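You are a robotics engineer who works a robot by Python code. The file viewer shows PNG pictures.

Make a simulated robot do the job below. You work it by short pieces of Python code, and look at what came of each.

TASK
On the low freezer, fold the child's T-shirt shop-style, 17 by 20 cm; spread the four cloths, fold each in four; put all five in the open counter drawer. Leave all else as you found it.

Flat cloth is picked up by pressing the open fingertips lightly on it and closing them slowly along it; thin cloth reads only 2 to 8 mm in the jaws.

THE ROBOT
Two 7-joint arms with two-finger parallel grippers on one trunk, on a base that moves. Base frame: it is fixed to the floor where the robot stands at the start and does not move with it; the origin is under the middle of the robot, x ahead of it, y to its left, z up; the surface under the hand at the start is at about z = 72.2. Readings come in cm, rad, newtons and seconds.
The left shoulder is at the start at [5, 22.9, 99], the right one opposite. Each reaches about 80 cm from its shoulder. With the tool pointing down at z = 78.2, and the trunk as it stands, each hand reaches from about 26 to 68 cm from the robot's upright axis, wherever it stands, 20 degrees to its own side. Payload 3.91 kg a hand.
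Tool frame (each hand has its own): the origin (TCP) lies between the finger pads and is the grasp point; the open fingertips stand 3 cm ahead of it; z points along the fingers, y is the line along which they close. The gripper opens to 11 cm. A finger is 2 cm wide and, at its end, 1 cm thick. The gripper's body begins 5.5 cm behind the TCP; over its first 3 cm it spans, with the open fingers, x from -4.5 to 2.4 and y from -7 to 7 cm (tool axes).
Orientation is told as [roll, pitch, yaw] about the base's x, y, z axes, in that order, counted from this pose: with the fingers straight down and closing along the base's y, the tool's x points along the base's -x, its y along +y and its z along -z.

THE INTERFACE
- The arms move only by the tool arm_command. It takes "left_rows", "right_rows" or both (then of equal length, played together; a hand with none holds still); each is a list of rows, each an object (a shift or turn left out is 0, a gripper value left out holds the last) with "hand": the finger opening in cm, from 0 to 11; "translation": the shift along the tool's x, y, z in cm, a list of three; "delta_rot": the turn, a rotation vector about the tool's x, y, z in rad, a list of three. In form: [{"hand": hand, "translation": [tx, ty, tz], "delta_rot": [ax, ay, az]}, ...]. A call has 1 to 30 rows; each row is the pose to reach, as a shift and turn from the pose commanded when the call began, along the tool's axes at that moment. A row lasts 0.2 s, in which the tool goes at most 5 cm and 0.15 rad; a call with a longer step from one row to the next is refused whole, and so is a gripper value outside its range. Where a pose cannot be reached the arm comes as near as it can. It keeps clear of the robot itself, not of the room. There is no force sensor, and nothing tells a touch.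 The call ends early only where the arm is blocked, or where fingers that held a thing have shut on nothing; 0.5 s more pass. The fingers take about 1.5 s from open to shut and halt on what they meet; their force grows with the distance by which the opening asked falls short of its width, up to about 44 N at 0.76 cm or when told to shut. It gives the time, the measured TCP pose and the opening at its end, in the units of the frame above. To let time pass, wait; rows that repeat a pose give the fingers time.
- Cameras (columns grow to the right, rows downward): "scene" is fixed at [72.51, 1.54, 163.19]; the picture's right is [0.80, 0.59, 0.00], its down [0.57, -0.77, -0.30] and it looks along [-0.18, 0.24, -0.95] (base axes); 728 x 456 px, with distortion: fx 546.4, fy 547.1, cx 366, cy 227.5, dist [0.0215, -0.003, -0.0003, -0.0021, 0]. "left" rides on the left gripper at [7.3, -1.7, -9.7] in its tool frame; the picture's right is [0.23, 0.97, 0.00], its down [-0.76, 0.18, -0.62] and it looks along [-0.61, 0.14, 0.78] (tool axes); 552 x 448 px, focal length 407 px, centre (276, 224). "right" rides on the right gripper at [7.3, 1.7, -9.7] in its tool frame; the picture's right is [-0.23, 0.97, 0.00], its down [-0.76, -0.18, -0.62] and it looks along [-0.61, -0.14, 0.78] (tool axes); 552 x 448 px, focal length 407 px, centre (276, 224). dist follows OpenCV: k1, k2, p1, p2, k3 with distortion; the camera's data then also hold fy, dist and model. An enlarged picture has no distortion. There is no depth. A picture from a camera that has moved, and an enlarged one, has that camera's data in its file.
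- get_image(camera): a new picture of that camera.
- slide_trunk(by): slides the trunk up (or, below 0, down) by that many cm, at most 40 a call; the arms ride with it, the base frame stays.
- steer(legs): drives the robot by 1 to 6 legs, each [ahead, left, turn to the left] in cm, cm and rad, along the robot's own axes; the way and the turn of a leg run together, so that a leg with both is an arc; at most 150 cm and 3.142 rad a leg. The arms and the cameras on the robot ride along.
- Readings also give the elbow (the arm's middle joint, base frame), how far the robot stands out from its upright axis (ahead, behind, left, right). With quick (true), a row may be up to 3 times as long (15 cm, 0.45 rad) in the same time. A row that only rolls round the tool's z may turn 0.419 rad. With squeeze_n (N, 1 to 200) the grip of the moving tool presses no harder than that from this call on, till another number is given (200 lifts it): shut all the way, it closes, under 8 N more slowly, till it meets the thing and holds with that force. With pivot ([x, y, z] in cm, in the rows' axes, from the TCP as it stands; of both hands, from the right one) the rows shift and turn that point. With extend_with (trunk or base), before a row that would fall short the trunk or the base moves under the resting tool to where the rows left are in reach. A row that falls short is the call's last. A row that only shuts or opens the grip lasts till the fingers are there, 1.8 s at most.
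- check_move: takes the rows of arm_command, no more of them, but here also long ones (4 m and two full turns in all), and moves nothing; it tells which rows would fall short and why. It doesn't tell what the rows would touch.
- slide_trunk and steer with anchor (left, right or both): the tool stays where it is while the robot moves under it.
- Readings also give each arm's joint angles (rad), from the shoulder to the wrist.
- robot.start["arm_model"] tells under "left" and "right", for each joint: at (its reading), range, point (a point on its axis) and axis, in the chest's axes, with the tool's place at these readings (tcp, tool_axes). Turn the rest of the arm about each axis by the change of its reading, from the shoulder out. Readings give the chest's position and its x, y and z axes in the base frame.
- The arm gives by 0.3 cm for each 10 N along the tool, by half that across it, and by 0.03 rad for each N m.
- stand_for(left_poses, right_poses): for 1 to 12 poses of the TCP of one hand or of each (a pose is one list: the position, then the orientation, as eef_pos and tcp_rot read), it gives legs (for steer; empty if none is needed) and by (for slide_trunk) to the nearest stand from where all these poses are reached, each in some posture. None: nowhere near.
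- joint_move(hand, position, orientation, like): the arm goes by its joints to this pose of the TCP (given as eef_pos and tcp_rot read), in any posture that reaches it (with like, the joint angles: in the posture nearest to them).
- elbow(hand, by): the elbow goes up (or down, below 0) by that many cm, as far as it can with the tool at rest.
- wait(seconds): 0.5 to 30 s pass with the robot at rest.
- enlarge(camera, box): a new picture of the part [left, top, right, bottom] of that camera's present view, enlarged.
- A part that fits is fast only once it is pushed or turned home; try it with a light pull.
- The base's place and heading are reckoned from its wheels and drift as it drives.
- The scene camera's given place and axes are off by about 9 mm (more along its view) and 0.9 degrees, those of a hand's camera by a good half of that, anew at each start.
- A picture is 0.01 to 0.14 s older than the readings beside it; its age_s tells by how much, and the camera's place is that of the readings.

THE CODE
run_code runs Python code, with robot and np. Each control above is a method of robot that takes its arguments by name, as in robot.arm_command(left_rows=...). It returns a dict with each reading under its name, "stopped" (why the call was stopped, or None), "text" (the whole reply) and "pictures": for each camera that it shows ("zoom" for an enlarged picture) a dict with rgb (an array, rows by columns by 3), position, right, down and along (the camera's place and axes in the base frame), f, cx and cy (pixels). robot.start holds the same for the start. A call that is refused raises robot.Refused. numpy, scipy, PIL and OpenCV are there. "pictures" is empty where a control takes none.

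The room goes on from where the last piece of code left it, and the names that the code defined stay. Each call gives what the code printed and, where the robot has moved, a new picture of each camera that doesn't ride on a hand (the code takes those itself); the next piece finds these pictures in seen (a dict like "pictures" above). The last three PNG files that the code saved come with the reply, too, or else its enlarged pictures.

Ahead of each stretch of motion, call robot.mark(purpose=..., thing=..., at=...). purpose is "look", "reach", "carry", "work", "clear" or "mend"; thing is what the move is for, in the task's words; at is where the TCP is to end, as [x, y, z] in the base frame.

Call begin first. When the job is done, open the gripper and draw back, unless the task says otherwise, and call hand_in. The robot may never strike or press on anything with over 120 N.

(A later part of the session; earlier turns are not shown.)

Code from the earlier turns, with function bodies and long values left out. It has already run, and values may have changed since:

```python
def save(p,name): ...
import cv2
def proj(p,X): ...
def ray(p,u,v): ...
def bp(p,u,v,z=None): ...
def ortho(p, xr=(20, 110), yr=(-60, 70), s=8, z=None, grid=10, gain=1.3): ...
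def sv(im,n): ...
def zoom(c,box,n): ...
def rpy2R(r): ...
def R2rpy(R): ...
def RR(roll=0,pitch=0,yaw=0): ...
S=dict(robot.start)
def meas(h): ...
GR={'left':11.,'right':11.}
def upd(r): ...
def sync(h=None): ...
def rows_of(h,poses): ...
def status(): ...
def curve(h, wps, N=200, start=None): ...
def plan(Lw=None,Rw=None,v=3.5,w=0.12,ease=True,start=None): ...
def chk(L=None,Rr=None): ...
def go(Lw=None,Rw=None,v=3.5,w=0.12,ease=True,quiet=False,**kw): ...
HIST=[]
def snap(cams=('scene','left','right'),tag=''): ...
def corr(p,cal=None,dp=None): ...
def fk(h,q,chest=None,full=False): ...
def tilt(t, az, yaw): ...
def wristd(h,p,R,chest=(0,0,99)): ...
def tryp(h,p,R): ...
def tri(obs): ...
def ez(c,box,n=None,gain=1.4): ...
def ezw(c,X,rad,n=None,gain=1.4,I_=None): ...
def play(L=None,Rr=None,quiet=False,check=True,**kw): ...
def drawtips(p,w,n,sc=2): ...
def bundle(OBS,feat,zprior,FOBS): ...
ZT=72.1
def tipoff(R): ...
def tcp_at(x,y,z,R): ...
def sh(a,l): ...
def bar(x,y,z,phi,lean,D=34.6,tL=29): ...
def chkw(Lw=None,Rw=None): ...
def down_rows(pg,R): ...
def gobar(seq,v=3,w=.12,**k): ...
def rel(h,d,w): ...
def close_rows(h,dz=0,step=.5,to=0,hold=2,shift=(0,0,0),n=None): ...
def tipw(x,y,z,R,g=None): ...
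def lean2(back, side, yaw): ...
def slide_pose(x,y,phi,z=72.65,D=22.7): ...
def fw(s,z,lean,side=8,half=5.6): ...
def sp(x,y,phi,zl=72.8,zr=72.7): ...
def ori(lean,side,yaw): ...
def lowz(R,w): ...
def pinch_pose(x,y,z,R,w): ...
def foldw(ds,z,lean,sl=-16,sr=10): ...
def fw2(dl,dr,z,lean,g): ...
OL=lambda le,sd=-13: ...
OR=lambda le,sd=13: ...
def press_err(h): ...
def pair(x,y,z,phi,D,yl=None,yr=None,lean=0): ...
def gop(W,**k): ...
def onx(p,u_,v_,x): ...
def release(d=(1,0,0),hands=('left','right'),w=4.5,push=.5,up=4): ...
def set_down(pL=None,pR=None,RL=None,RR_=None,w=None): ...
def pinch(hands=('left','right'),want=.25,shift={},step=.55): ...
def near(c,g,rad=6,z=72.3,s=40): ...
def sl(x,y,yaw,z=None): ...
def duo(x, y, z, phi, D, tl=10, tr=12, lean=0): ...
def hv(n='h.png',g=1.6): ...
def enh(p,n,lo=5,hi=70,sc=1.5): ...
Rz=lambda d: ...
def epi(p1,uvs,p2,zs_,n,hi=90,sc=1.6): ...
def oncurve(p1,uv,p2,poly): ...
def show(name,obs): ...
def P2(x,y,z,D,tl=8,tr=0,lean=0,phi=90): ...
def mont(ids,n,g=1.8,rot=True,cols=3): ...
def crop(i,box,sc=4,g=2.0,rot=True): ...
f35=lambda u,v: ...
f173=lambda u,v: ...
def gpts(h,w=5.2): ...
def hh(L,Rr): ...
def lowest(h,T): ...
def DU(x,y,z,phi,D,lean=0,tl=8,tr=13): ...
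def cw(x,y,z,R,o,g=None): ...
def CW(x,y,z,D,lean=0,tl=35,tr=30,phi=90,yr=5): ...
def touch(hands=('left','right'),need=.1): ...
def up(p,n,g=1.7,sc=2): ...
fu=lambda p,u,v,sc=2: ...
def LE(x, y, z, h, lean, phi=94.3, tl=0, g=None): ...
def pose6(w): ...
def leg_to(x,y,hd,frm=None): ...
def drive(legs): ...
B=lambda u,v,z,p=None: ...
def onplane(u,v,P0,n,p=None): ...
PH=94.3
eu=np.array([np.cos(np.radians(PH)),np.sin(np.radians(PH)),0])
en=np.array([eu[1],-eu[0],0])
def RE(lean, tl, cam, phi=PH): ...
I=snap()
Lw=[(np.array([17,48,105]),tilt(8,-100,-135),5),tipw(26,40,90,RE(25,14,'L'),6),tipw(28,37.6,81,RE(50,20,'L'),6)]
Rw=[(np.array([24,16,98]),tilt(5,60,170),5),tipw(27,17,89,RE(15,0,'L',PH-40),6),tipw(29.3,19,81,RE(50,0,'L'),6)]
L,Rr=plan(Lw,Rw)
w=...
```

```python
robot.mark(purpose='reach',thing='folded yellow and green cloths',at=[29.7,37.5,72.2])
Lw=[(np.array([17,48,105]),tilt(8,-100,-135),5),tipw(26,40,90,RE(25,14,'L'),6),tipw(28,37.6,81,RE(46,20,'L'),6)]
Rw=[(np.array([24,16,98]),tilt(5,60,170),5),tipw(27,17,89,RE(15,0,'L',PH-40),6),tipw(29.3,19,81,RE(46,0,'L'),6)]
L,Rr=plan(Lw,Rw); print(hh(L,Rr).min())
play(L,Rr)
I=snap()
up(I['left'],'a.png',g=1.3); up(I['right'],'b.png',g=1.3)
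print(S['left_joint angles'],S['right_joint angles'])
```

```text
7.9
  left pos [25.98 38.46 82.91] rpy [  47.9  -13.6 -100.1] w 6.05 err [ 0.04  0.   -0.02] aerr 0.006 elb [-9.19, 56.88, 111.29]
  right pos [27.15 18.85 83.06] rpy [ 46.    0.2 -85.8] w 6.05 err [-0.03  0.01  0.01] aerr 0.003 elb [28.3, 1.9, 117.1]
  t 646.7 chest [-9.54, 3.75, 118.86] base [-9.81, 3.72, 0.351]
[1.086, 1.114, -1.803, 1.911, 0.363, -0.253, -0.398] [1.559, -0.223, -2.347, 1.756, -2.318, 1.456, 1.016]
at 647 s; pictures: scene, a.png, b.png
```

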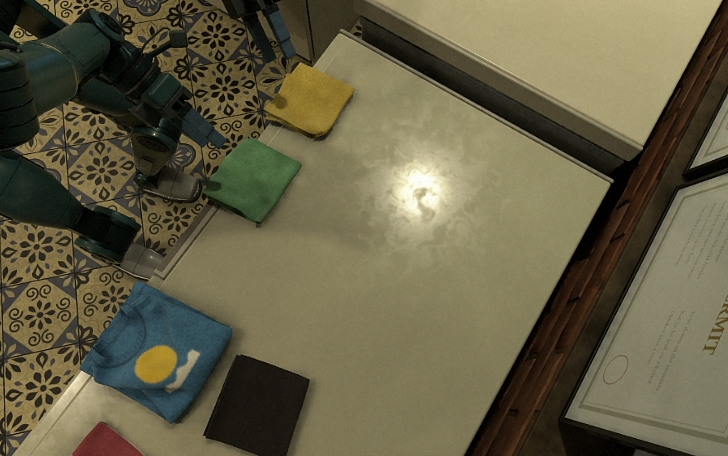

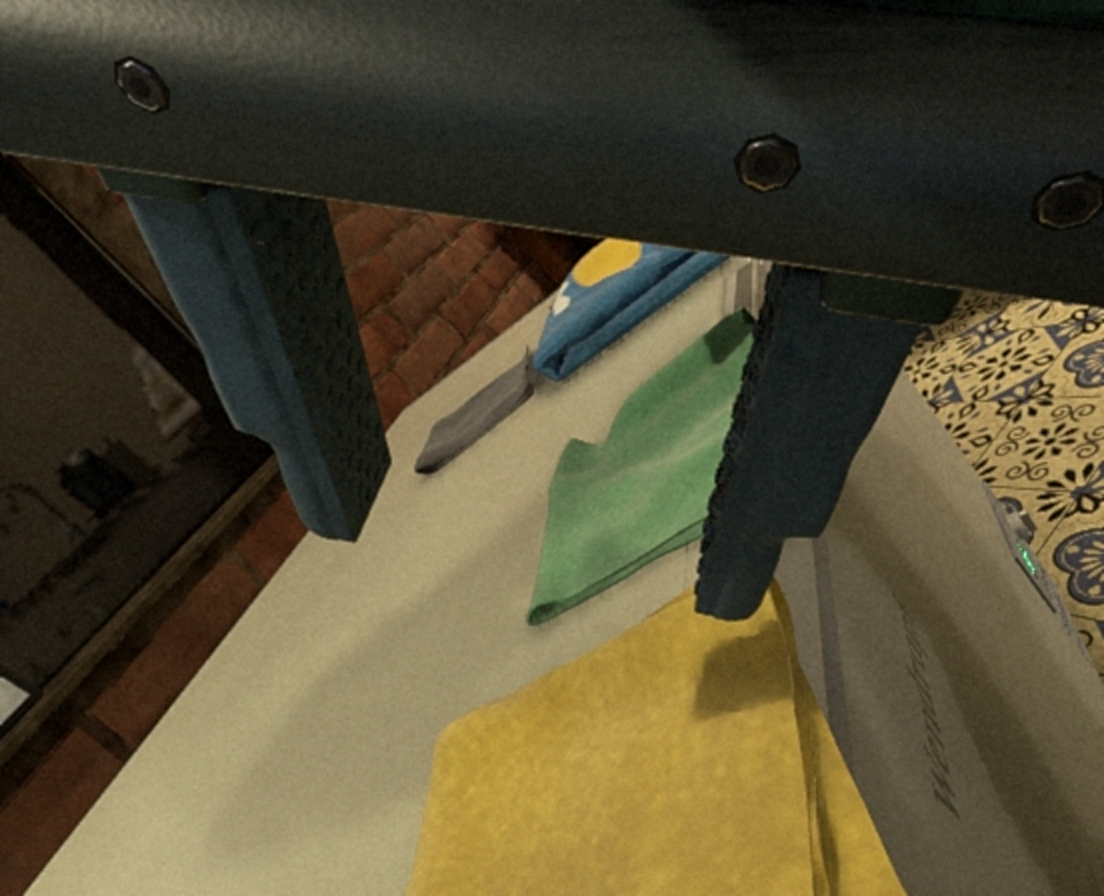

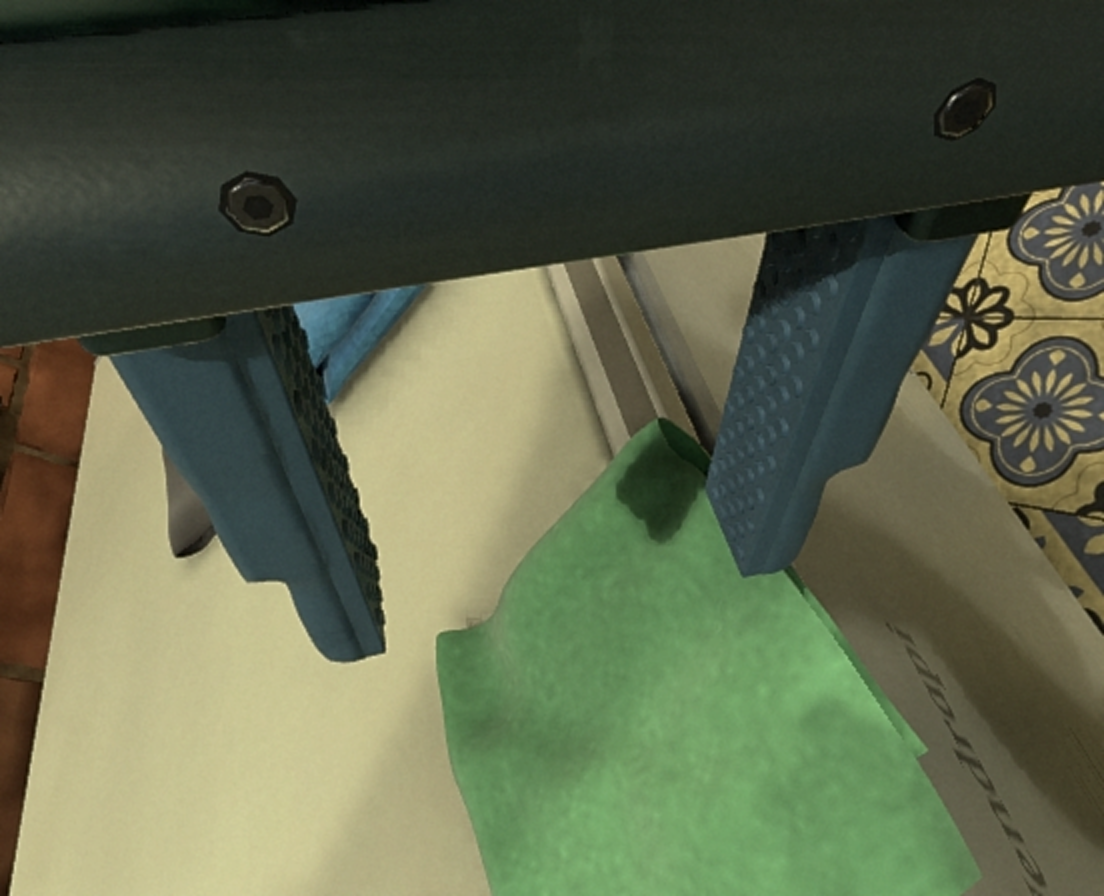

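```python
print(ZT)
a=ortho(I['left'],xr=(24,44),yr=(8,48),s=30,z=72.1,grid=2,gain=1.5)
b=ortho(I['right'],xr=(24,44),yr=(-10,30),s=30,z=72.1,grid=2,gain=1.2)
c=ortho(corr(I['scene']),xr=(24,44),yr=(8,48),s=30,z=72.1,grid=2,gain=1.3)
sv(a,'a.png'); sv(b,'b.png'); sv(c,'c.png')
```

```text
72.1
at 647 s; pictures: a.png, b.png, c.png
```

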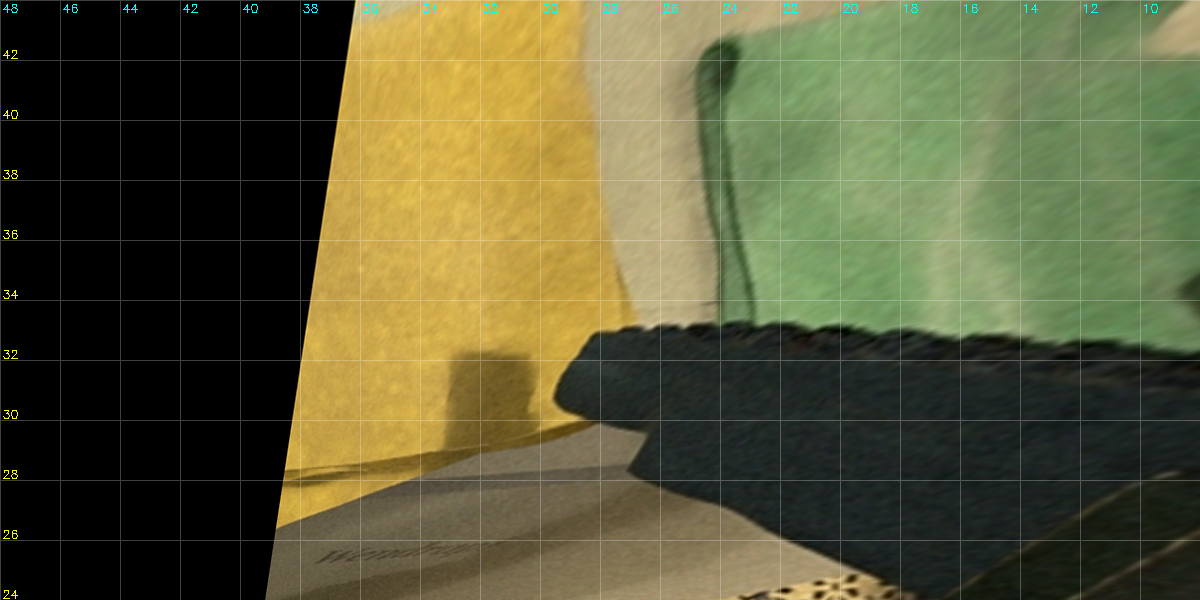

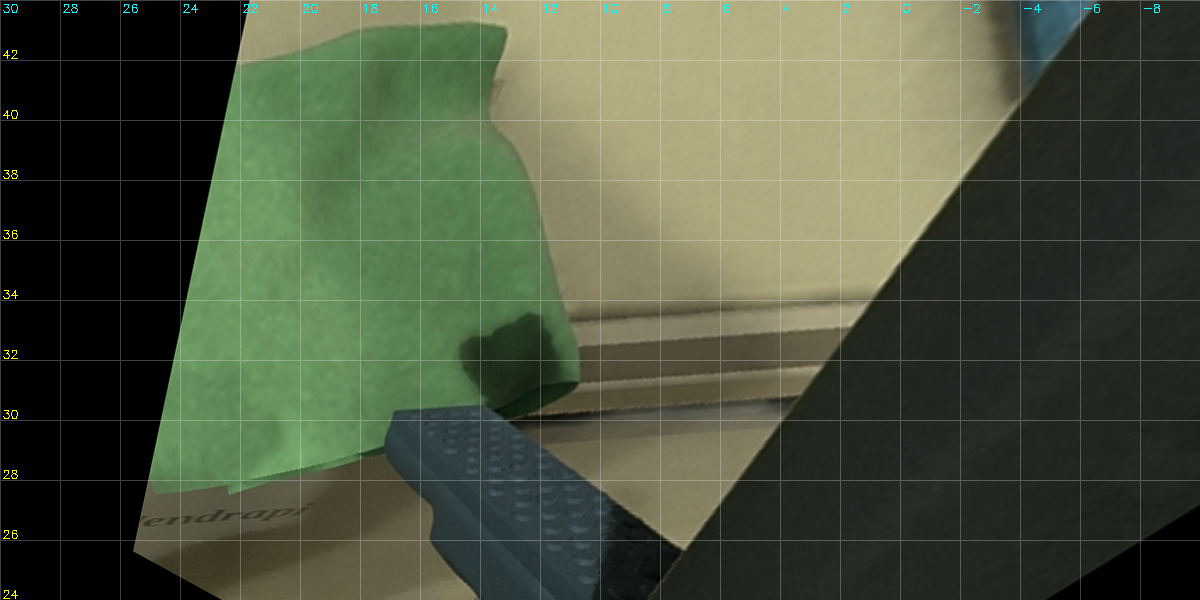

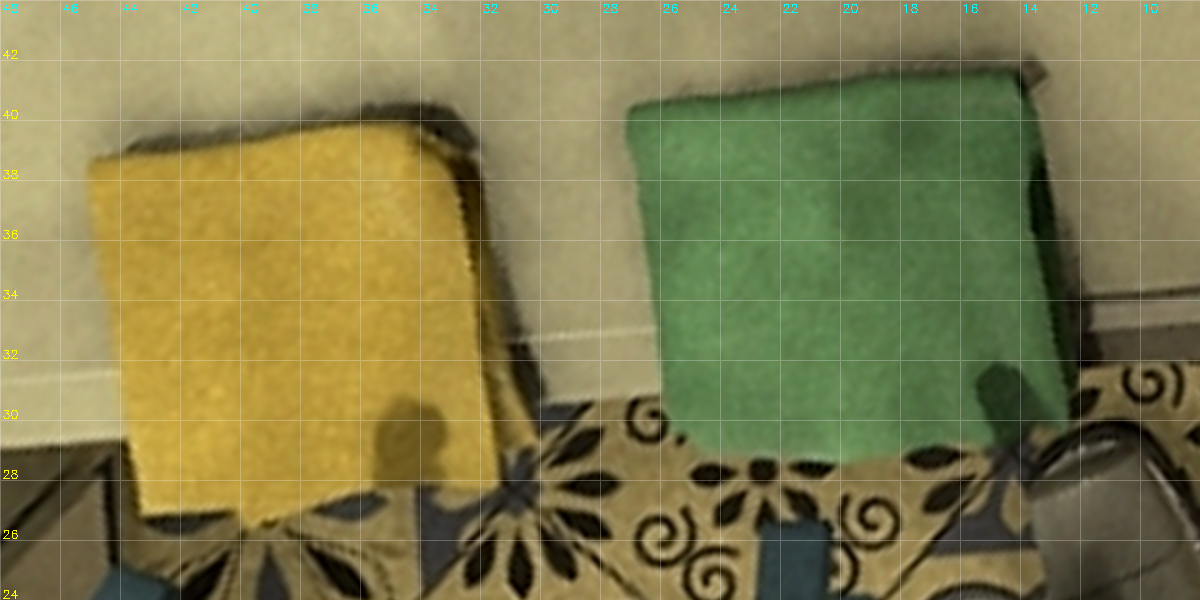

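```python
z=robot.enlarge(camera='scene',box=[170,0,330,180])['pictures']['zoom']; z=dict(z); z['cam']='scene'
print({k:(v if k!='rgb' else v.shape) for k,v in z.items()})
```

```text
{'position': array([ 72.51,   1.54, 163.19]), 'right': array([0.8047, 0.5937, 0.    ]), 'down': array([ 0.5656, -0.7666, -0.3041]), 'along': array([-0.1806,  0.2447, -0.9526]), 'f': 1383.9, 'cx': 656.0, 'cy': 573.0, 'age_s': 0.092, 'rgb': (453, 728, 3), 'cam': 'scene'}
at 647 s; pictures: 1263_zoom.png
```

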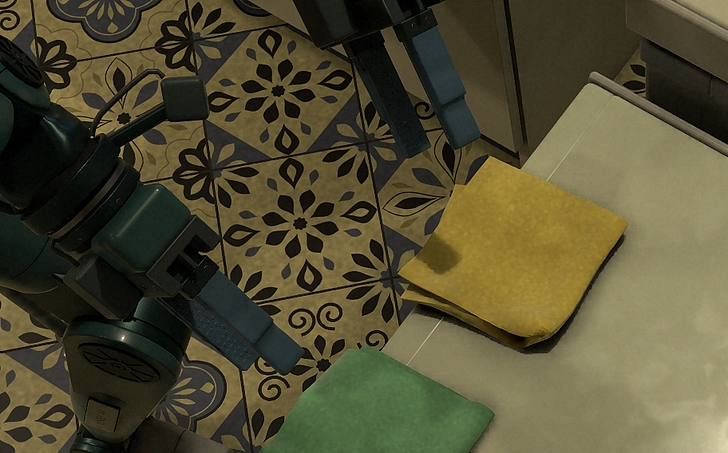

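```python
def edge_x(y): return 33.2-0.0785*y
def tips(h,T=None,w=None):
    p,R=T or meas(h); w=S[h+'_gripper_width'] if w is None else w
    return [np.array([p+R@np.array([x,s*(w/2+t),2.95]) for x,t in((-1,0),(1,0),(1,1),(-1,1),(-1,0))]) for s in(-1,1)]
def over(p,lines,n,sc=2,g=1.5,flip=False):
    q=corr(p); im=cv2.resize(np.clip(p['rgb']*float(g),0,255).astype(np.uint8),None,fx=sc,fy=sc,interpolation=cv2.INTER_CUBIC)
    for k,Ln in enumerate(lines):
        uv=(proj(q,Ln)+.5)*sc-.5
        for a,b in zip(uv[:-1],uv[1:]):
            if min(a.min(),b.min())>-5000: cv2.line(im,tuple(np.round(a).astype(int)),tuple(np.round(b).astype(int)),(255,0,255),1,cv2.LINE_AA)
    if flip: im=im[::-1,::-1]
    if n: sv(im,n)
    return im
EL=np.array([[edge_x(y),y,72.1] for y in np.linspace(-43,53,49)])
over(z,tips('left')+tips('right')+[EL],'a.png',g=1.9)
over(I['left'],tips('left')+[EL],'b.png',flip=True)
over(I['right'],tips('right')+[EL],'c.png',flip=True,g=1.2);
```

```text
at 647 s; pictures: a.png, b.png, c.png
```

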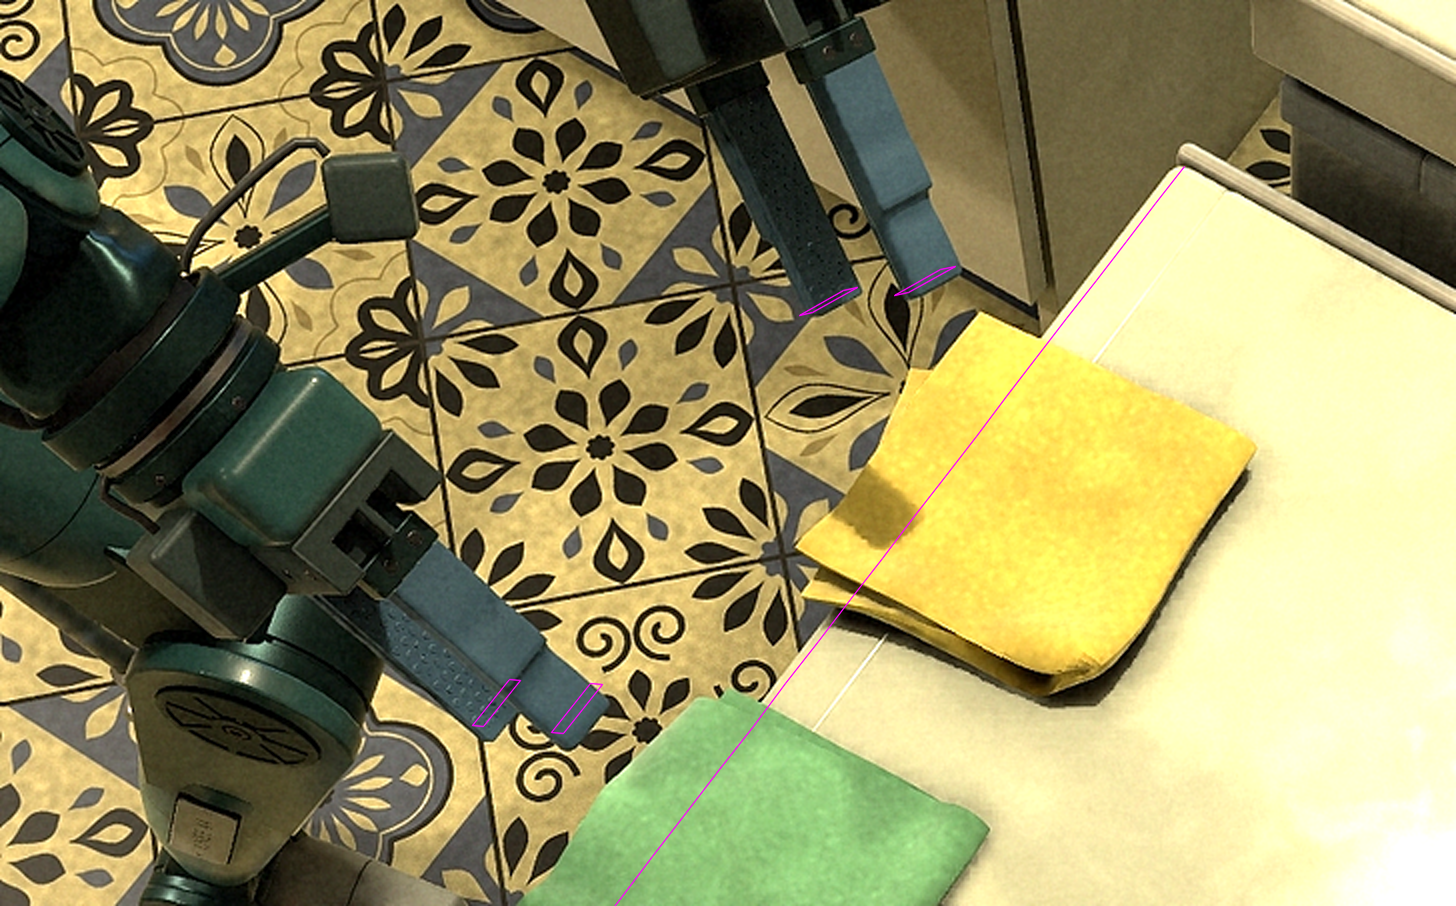

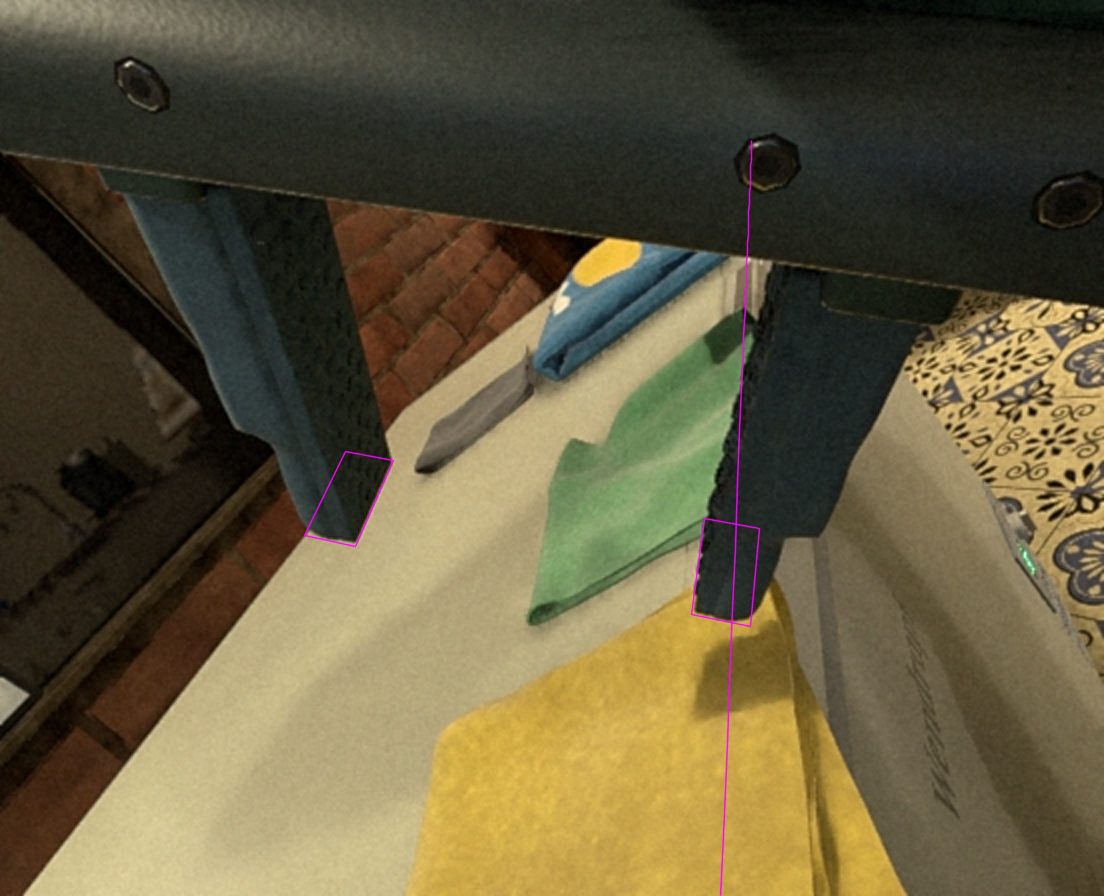

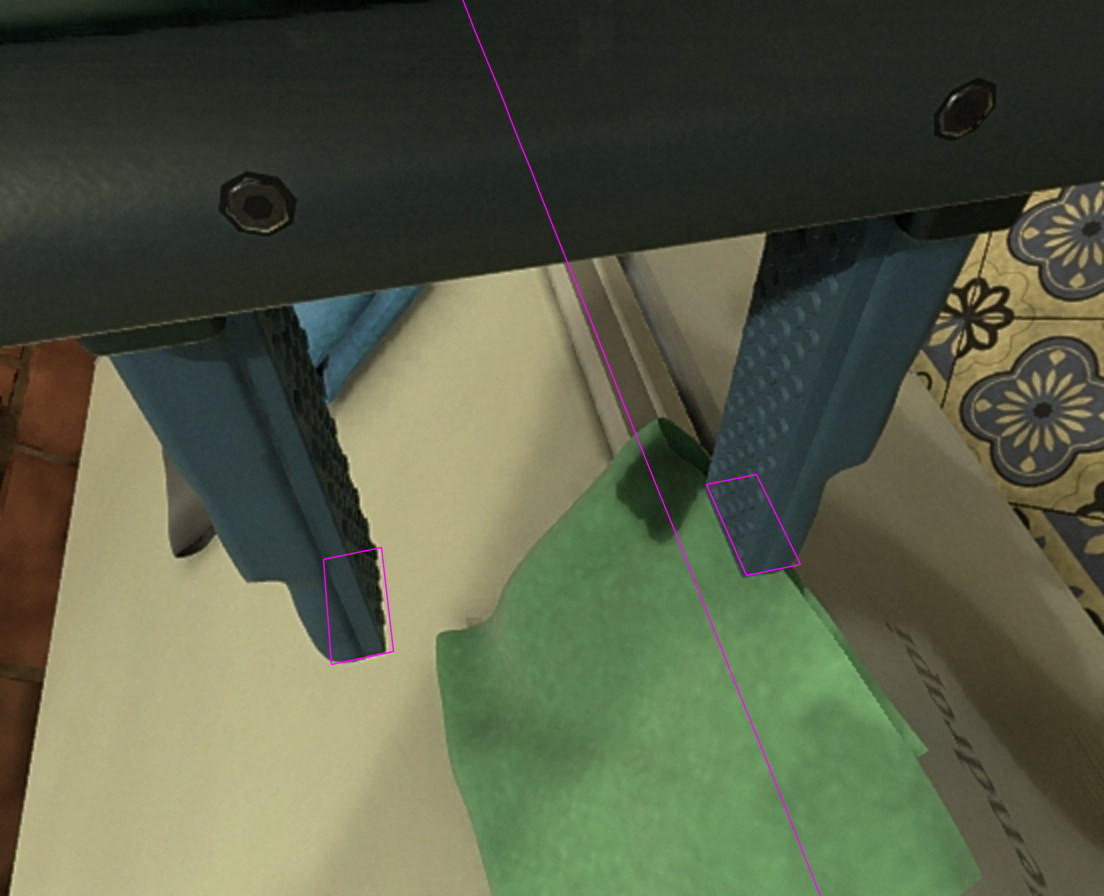

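```python
def orthoV(p,P0,e1,e2,r1,r2,s=30,g=1.5):
    a=np.arange(r1[0],r1[1],1/s); b=np.arange(r2[1],r2[0],-1/s)
    X=P0+a[None,:,None]*e1+b[:,None,None]*e2
    uv=proj(p,X).astype(np.float32)
    im=np.clip(cv2.remap(p['rgb'],uv[...,0],uv[...,1],cv2.INTER_CUBIC)*float(g),0,255).astype(np.uint8)
    for v in np.arange(np.ceil(r1[0]/2)*2,r1[1],2):
        c=int((v-r1[0])*s); cv2.line(im,(c,0),(c,8),(0,255,255),1); cv2.putText(im,'%g'%v,(c+2,18),0,.4,(0,255,255),1)
    for v in np.arange(np.ceil(r2[0]/2)*2,r2[1],2):
        r=int((r2[1]-v)*s); cv2.line(im,(0,r),(im.shape[1],r),(255,255,0),1) if False else cv2.line(im,(0,r),(12,r),(255,255,0),1); cv2.putText(im,'%g'%v,(14,r+4),0,.4,(255,255,0),1)
    return im
print(eu,en)
uu=np.array([np.cos(np.radians(94.5)),np.sin(np.radians(94.5)),0])
out=[]
for off in(-.6,):
    for c in('left','right'):
        out.append(orthoV(corr(I[c]),np.array([33.2+off,0,0]),-uu,np.array([0,0,1.]),(-36,0),(56,74),s=28,g=2))
sv(np.vstack(out),'a.png')
```

```text
[-0.07497873  0.99718513  0.        ] [0.99718513 0.07497873 0.        ]
at 647 s; pictures: a.png
```

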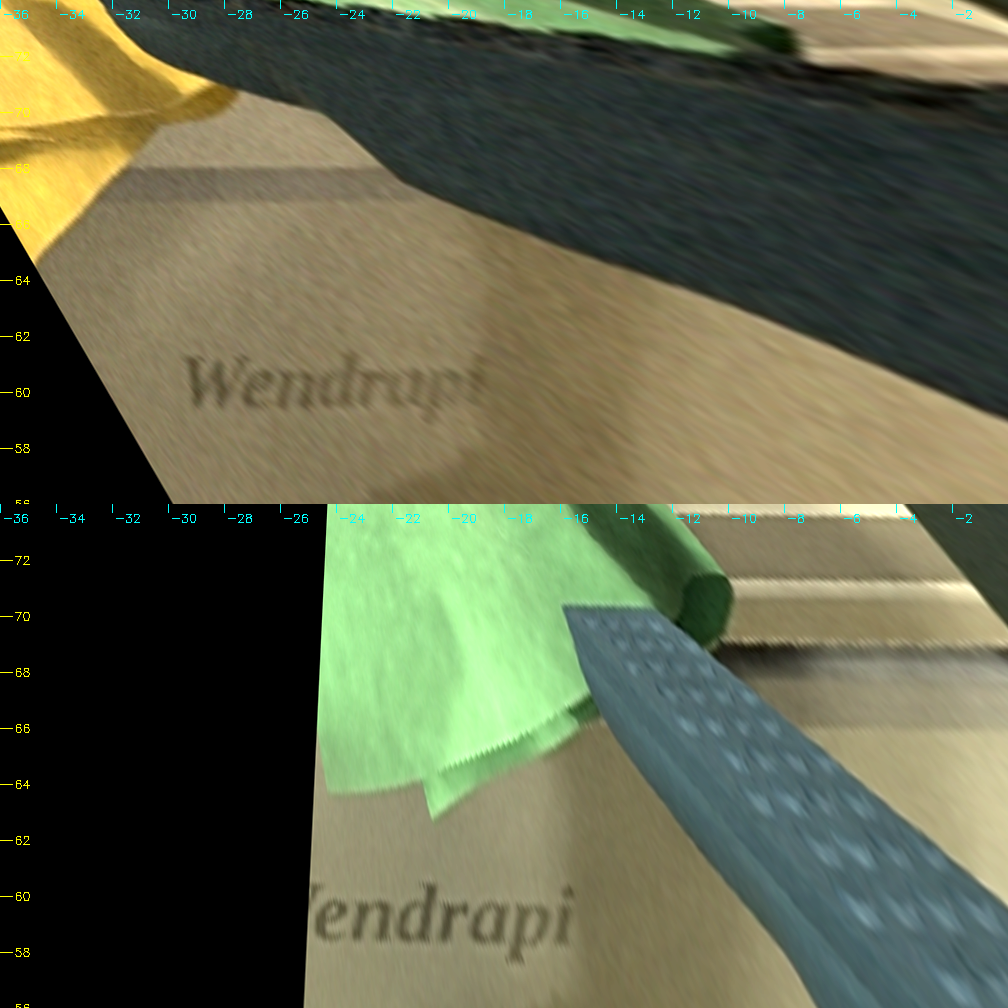

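```python
cl,cr=corr(I['left']),corr(I['right'])
print(cl['position'],cr['position'])
P0=np.array([32.6,0,0]); 
def P3(a,zz): return P0-uu*a+np.array([0,0,zz])
def T2(l,r):
    ul=proj(cl,P3(*l)); ur=proj(cr,P3(*r)); X,e=tri([(cl,*ul),(cr,*ur)]); return np.round(X,2),e,round(X[0]-edge_x(X[1]),2)
f=lambda u,v,off=0:(-36+u/28,74-(v-off)/28)
print(T2(f(352,356),f(431,886,504)))
print(T2(f(436,420),f(516,962,504)))
print(T2(f(478,360),f(567,890,504)))
# cross-section view of rays (n = across the edge, z)
nn=np.array([uu[1],-uu[0],0])
for c,q,zs in(('L',cl,[72.4,68.0,66.8]),('R',cr,[73.7,71.3,69.0,67.5,66.1])):
    print(c,'cam n',round((q['position']-np.array([33.2,0,0]))@nn,2),'z',q['position'][2])
```

```text
[18.98507143 48.46667618 85.82337905] [21.20675377 25.49859406 90.91676821]
(array([31.95, 20.23, 58.2 ]), [0.27, 0.27], np.float64(0.34))
(array([32.06, 17.13, 55.89]), [0.31, 0.31], np.float64(0.21))
(array([32.43, 14.98, 57.86]), [0.28, 0.28], np.float64(0.4))
L cam n -10.37 z 85.82337904636611
R cam n -9.96 z 90.91676821250432
at 647 s; pictures: none, as the robot has not moved
```

```python
cz=corr(z)
def zz(u,v): return (cz,(u+.5)/2-.5,(v+.5)/2-.5)
def F(c,u,v): return (c,551-((u+.5)/2-.5),447-((v+.5)/2-.5))
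# green corners
for a,b in(((925,750),(698,697)),((978,880),(728,692)),((978,880),(698,697))):
    X,e=tri([F(cr,*a),zz(*b)]); print(np.round(X,2),e,round(X[0]-edge_x(X[1]),2))
# outline sections
def sect(A,B):
    # A: points in cam a ; B: polyline in cam b -> nearest ray intersection
    for a in A:
        best=None
        for b0,b1 in zip(B[:-1],B[1:]):
            for t in np.linspace(0,1,21):
                b=(b0[0],b0[1]*(1-t)+b1[1]*t,b0[2]*(1-t)+b1[2]*t)
                X,e=tri([a,b]); e_=np.linalg.norm(np.cross(X-a[0]['position'],ray(*a)))
                if best is None or e_<best[0]: best=(e_,X)
        print(np.round(best[1],2),round(best[0],2),'n',round(best[1][0]-edge_x(best[1][1]),2))
GB=[zz(*q) for q in((728,692),(698,697),(660,732),(607,783),(570,845),(528,900))]
print('green'); sect([F(cr,*q) for q in((925,750),(870,680),(815,598),(790,568))],GB)
YB=[zz(*q) for q in((977,312),(928,371),(910,369),(888,430),(862,470),(840,503),(797,548))]
print('yellow low'); sect([F(cl,*q) for q in((897,890),(860,810),(825,735))],YB)
YB2=[zz(*q) for q in((977,312),(928,371),(888,435),(862,470),(840,503),(797,548))]
print('yellow top'); sect([F(cl,*q) for q in((815,890),(806,780),(795,680))],YB2)
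```

```text
[28.39 23.42 72.24] [1.38, 1.38] -2.98
[28.7  25.24 70.5 ] [0.69, 0.69] -2.52
[28.34 24.79 70.97] [0.18, 0.18] -2.91
green
[28.18 21.98 71.03] 0.0 n -3.3
[28.44 20.35 71.8 ] 0.01 n -3.16
[28.92 18.01 71.83] 0.0 n -2.87
[29.15 17.09 72.05] 0.0 n -2.71
yellow low
[26.47 39.08 71.55] 0.01 n -3.66
[27.16 37.26 71.56] 0.01 n -3.11
[27.66 35.62 72.11] 0.01 n -2.74
yellow top
[27.37 39.73 72.88] 0.01 n -2.71
[27.76 37.15 72.66] 0.0 n -2.53
[28.12 34.29 72.67] 0.0 n -2.39
at 647 s; pictures: none, as the robot has not moved
```

```python
def EP(n,y,zc,R,g=None): return tipw(edge_x(y)+n,y,zc,R,g)
RLe=RE(48,20,'L'); RRe=RE(54,0,'L')
Lw=[EP(-2.0,37.4,76.5,RLe,8),EP(-1.95,37.4,73.3,RLe,8),EP(-1.6,37.4,72.7,RLe,8),EP(-.95,37.4,72.7,RLe,8)]
Rw=[EP(-2.1,19.8,76.5,RRe,8),EP(-2.05,19.8,73.3,RRe,8),EP(-1.7,19.8,72.7,RRe,8),EP(-1.1,19.8,72.7,RRe,8)]
L,Rr=plan(Lw,Rw,v=1.8); print(len(L),hh(L,Rr).min(),chk(L,Rr))
def segd(a,b,P):
    a,b,P=map(lambda v:np.array(v,float),(a,b,P)); t=np.clip((P-a)@(b-a)/((b-a)@(b-a)),0,1); return np.linalg.norm(a+t*(b-a)-P)
def armclr(h='left'):
    p,R=meas(h); wr=p-19*R[:,2]; e=np.array(S[h+'_elbow'])
    pts=[np.array([0.2,41.9,91.8])+t*np.array([-44,-3.1,0]) for t in np.linspace(0,1,23)]+[np.array([-7,41.5,90])+t*np.array([-2.3,30,0]) for t in np.linspace(0,1,16)]
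    return round(min(segd(wr,e,P) for P in pts),1)
play(L[:4],Rr[:4]); print(armclr())
if armclr()>9.5:
    play(L[4:],Rr[4:]); print(armclr())
I=snap(); up(I['left'],'a.png',g=1.5); up(I['right'],'b.png',g=1.3)
```

```text
7 7.1 every row is in reach
  left pos [26.23 38.28 77.71] rpy [  49.6  -13.3 -100.8] w 8.05 err [0.08 0.03 0.04] aerr 0.003 elb [-9.39, 55.39, 106.7]
  right pos [27.13 19.66 77.48] rpy [ 54.    0.  -85.7] w 8.05 err [-0.04  0.04 -0.06] aerr 0.001 elb [26.6, 0.89, 108.0]
  t 648.0 chest [-9.54, 3.76, 118.85] base [-9.81, 3.72, 0.351]
8.4
at 648 s; pictures: scene, a.png, b.png
```

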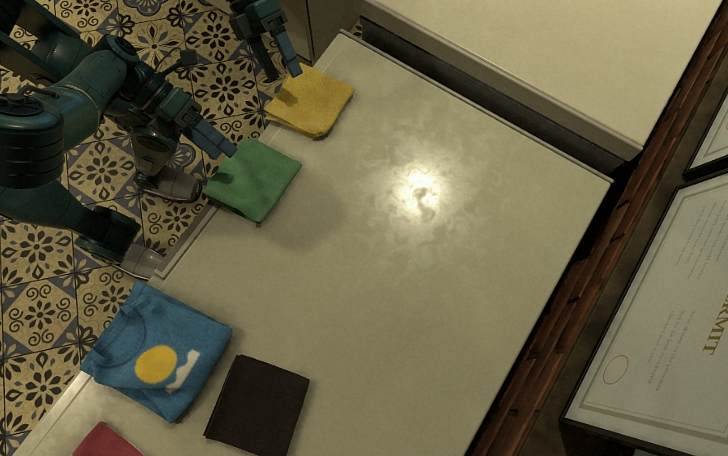

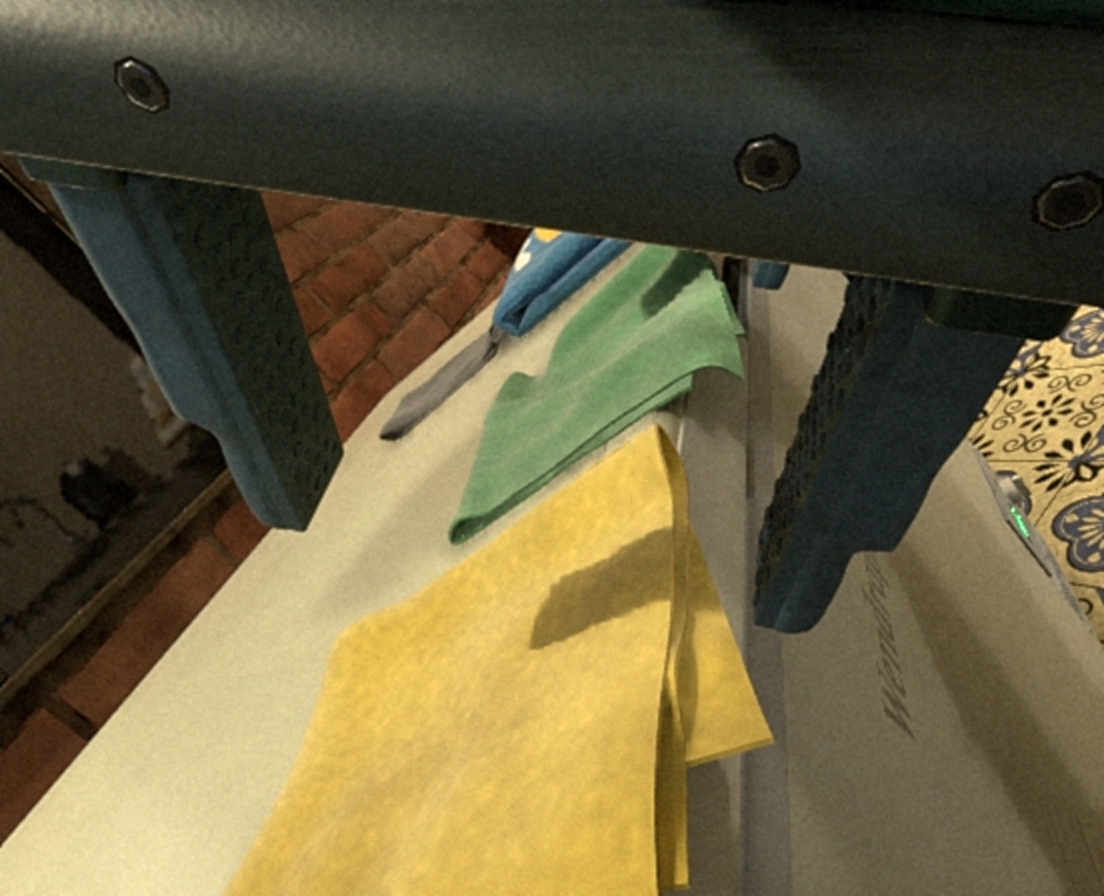

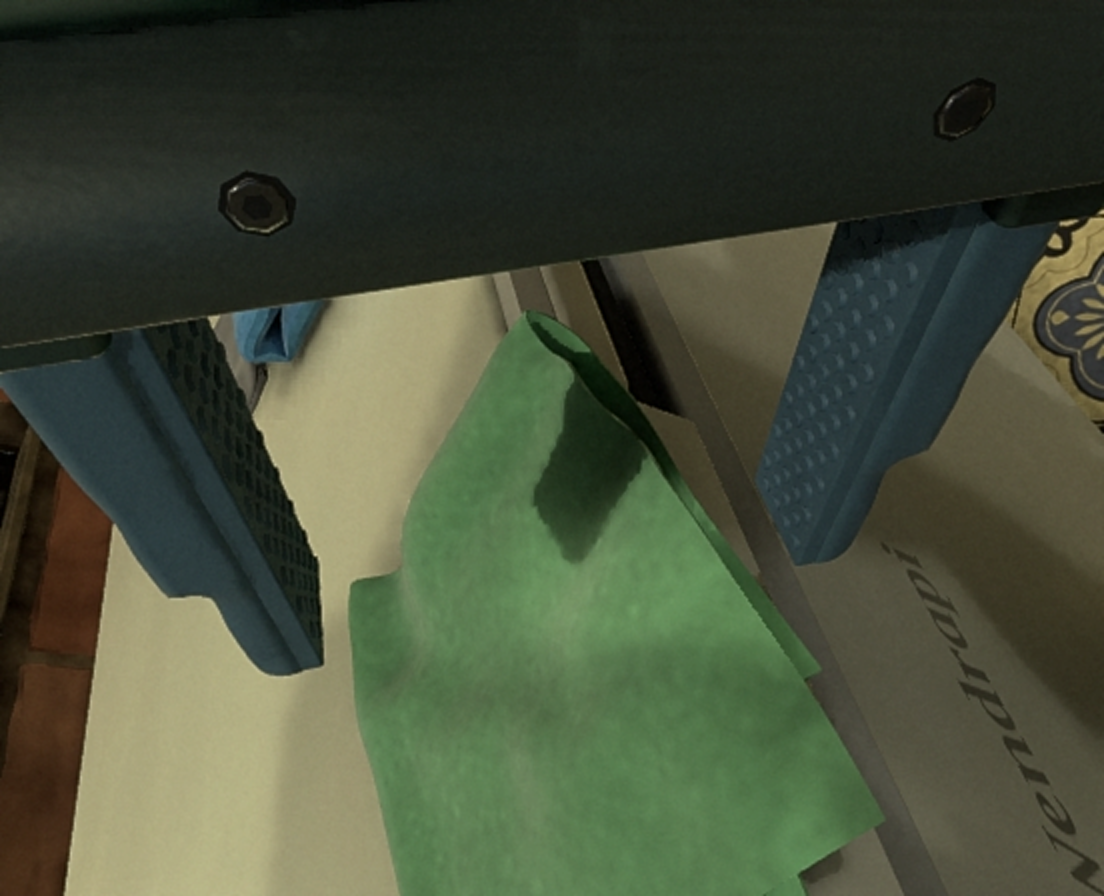

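```python
r=robot.elbow(hand='left',by=5); upd(r); print(r['stopped'],S['left_elbow'],armclr(),S['left_joint angles'])
if armclr()>9.5:
    play(L[4:],Rr[4:]); print(armclr())
I=snap(); up(I['left'],'a.png',g=1.5); up(I['right'],'b.png',g=1.5)
```

```text
None [-4.21, 55.98, 111.5] 10.1 [1.237, 0.955, -2.168, 1.758, -0.74, -0.267, 0.789]
  left pos [27.24 38.31 74.58] rpy [  49.6  -13.3 -101. ] w 8.05 err [0.06 0.06 0.03] aerr 0.004 elb [-3.91, 54.89, 108.4]
  right pos [28.1  19.68 74.43] rpy [ 54.    0.1 -85.7] w 8.05 err [-0.07  0.06 -0.  ] aerr 0.002 elb [25.69, 0.8, 106.09]
  t 650.6 chest [-9.54, 3.75, 118.85] base [-9.81, 3.72, 0.351]
9.6
at 651 s; pictures: scene, a.png, b.png
```

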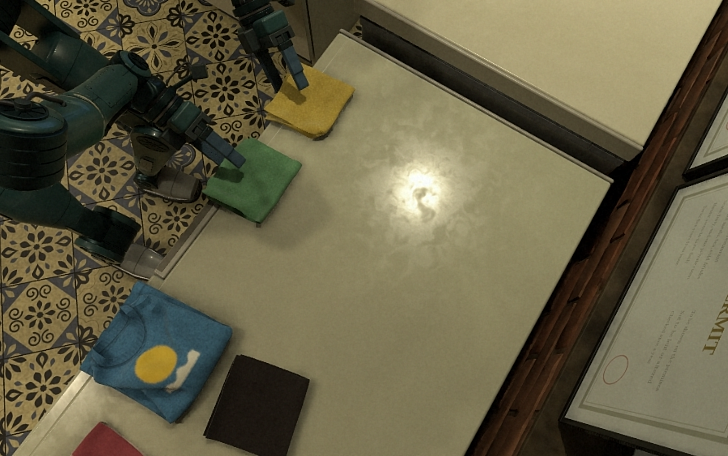

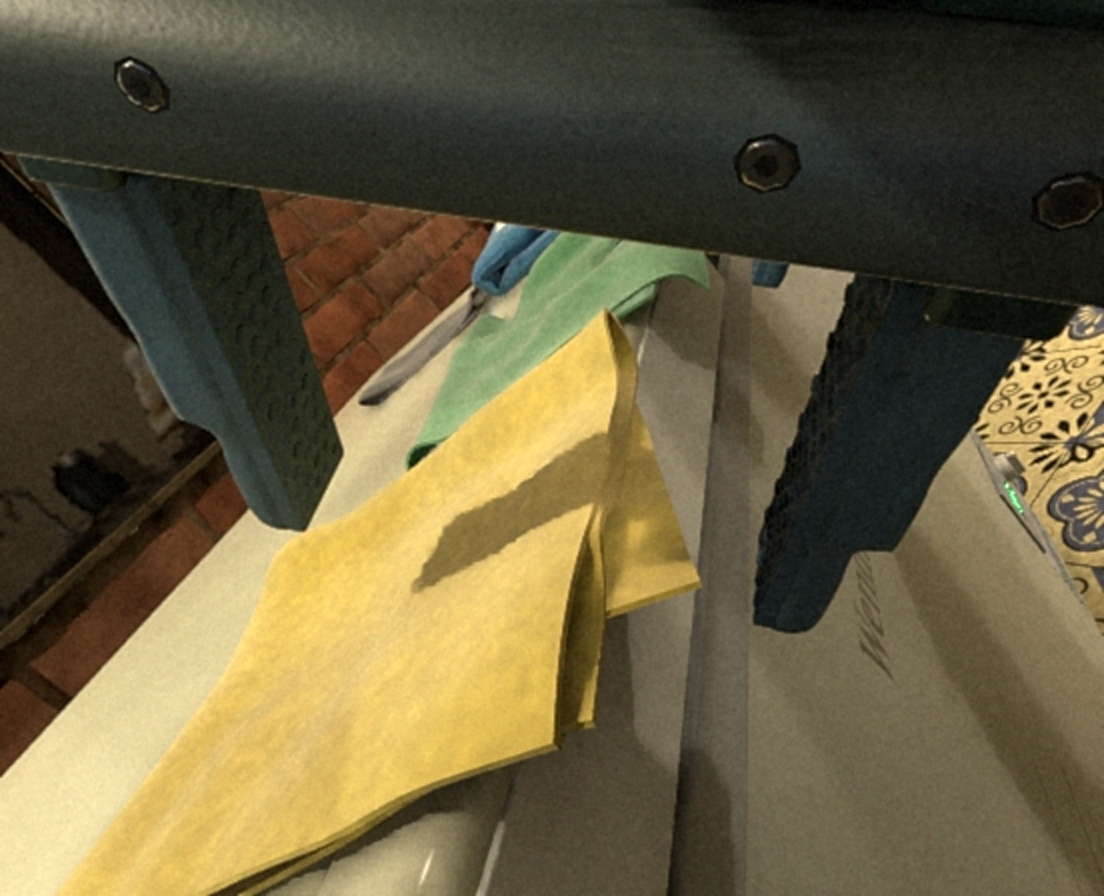

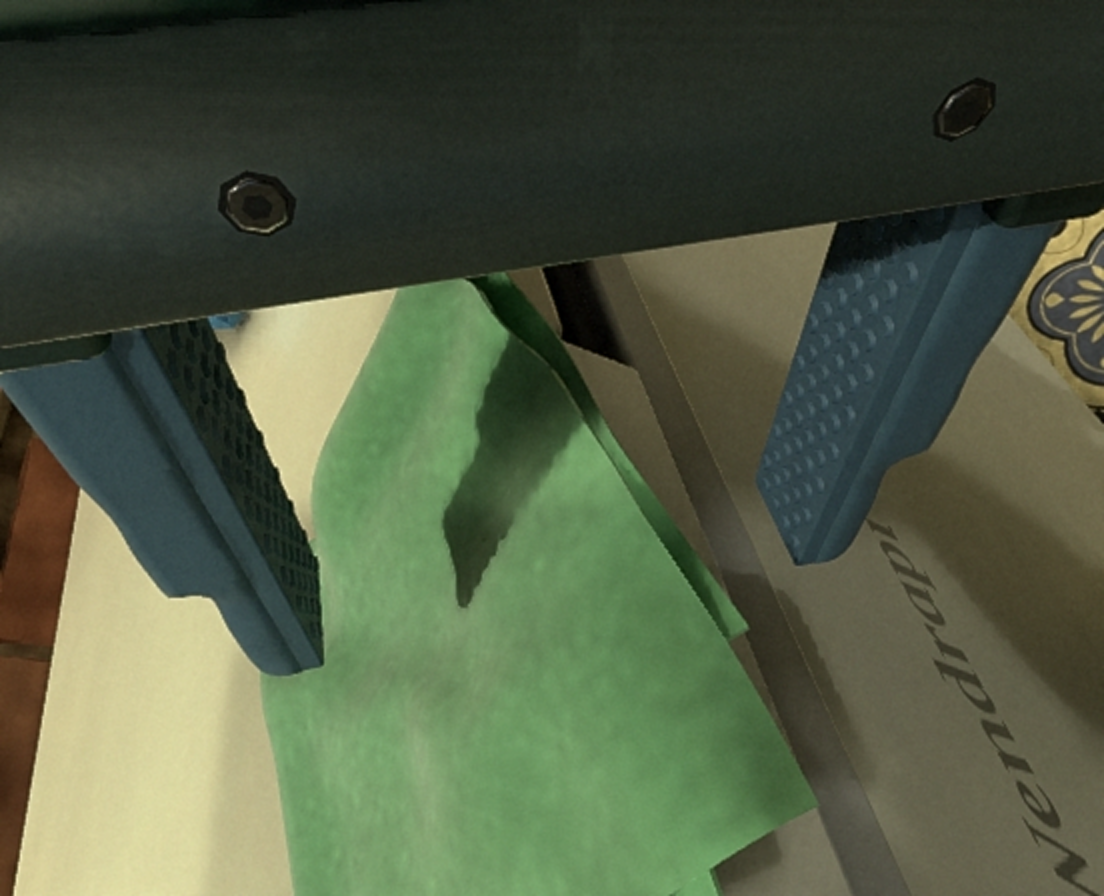

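```python
Hl=[p for p in HIST if p['cam']=='left'][-3:]; Hr=[p for p in HIST if p['cam']=='right'][-3:]
O=np.array([33.2,0,0])
def nz(p,u,v):
    q=corr(p); d=ray(*F(q,u,v)); return np.array([(q['position']-O)@nn,q['position'][2]]),np.array([d@nn,d[2]])/np.hypot(d@nn,d[2])
def X2(obs):
    A=np.zeros((2,2));b=np.zeros(2)
    for p,u,v in obs:
        c,d=nz(p,u,v); M=np.eye(2)-np.outer(d,d); A+=M; b+=M@c
    X=np.linalg.solve(A,b); return np.round(X,2),[round(float(np.cross(nz(*o)[1],X-nz(*o)[0])),2) for o in obs]
print('L lid lower edge',X2([(Hl[0],815,545),(Hl[0],830,720),(Hl[1],745,440),(Hl[1],742,880),(Hl[2],716,380),(Hl[2],672,880)]))
print('L seam lower',X2([(Hl[0],828,545),(Hl[0],845,720),(Hl[1],790,720),(Hl[1],794,880),(Hl[2],750,380),(Hl[2],748,880)]))
print('L bright',X2([(Hl[1],683,420),(Hl[1],680,448),(Hl[2],500,825),(Hl[2],481,893)]))
print('R lid lower edge',X2([(Hr[1],695,421),(Hr[1],757,572),(Hr[1],889,893),(Hr[2],638,372),(Hr[2],720,568),(Hr[2],852,893)]))
print('R seam lower',X2([(Hr[0],638,255),(Hr[0],715,420),(Hr[1],642,254),(Hr[1],935,893),(Hr[2],622,256),(Hr[2],905,893)]))
for h in('left','right'):
    for t in tips(h): print(h,np.round([((P-O)@nn,P[2]) for P in t[:2]],2).tolist())
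```

```text
L lid lower edge (array([-0.65, 67.98]), [0.03, -0.01, -0.1, 0.03, 0.01, 0.04])
L seam lower (array([ 0.97, 63.76]), [0.03, -0.08, 0.11, 0.03, -0.08, -0.01])
L bright (array([-0.81, 71.54]), [-0.02, 0.02, -0.01, 0.01])
R lid lower edge (array([-0.74, 67.69]), [0.16, -0.02, -0.26, 0.09, 0.06, -0.03])
R seam lower (array([ 0.35, 64.22]), [0.06, -0.08, 0.18, -0.23, 0.16, -0.09])
left [[-3.85, 69.97], [-3.33, 69.51]]
left [[1.55, 75.93], [2.07, 75.47]]
right [[-3.53, 69.44], [-3.52, 69.44]]
right [[1.21, 75.95], [1.22, 75.95]]
at 651 s; pictures: none, as the robot has not moved
```

```python
TL=close_rows('left',n=9,hold=2); TR=close_rows('right',n=9,hold=2,shift=nn*.3)
play(TL,TR)
I=snap(); up(I['left'],'a.png',g=1.5); up(I['right'],'b.png',g=1.5)
```

```text
left pos [27.25 38.28 74.67] rpy [  49.8  -13.2 -100.9] w 0.77 err [0.07 0.03 0.12] aerr 0.002 elb [-3.91, 54.89, 108.4]
  right pos [28.46 19.69 74.6 ] rpy [ 54.4   0.1 -85.7] w 0.43 err [-0.    0.05  0.17] aerr 0.007 elb [25.8, 0.82, 106.3]
  t 658.6 chest [-9.57, 3.73, 118.85] base [-9.81, 3.72, 0.351]
at 659 s; pictures: scene, a.png, b.png
```

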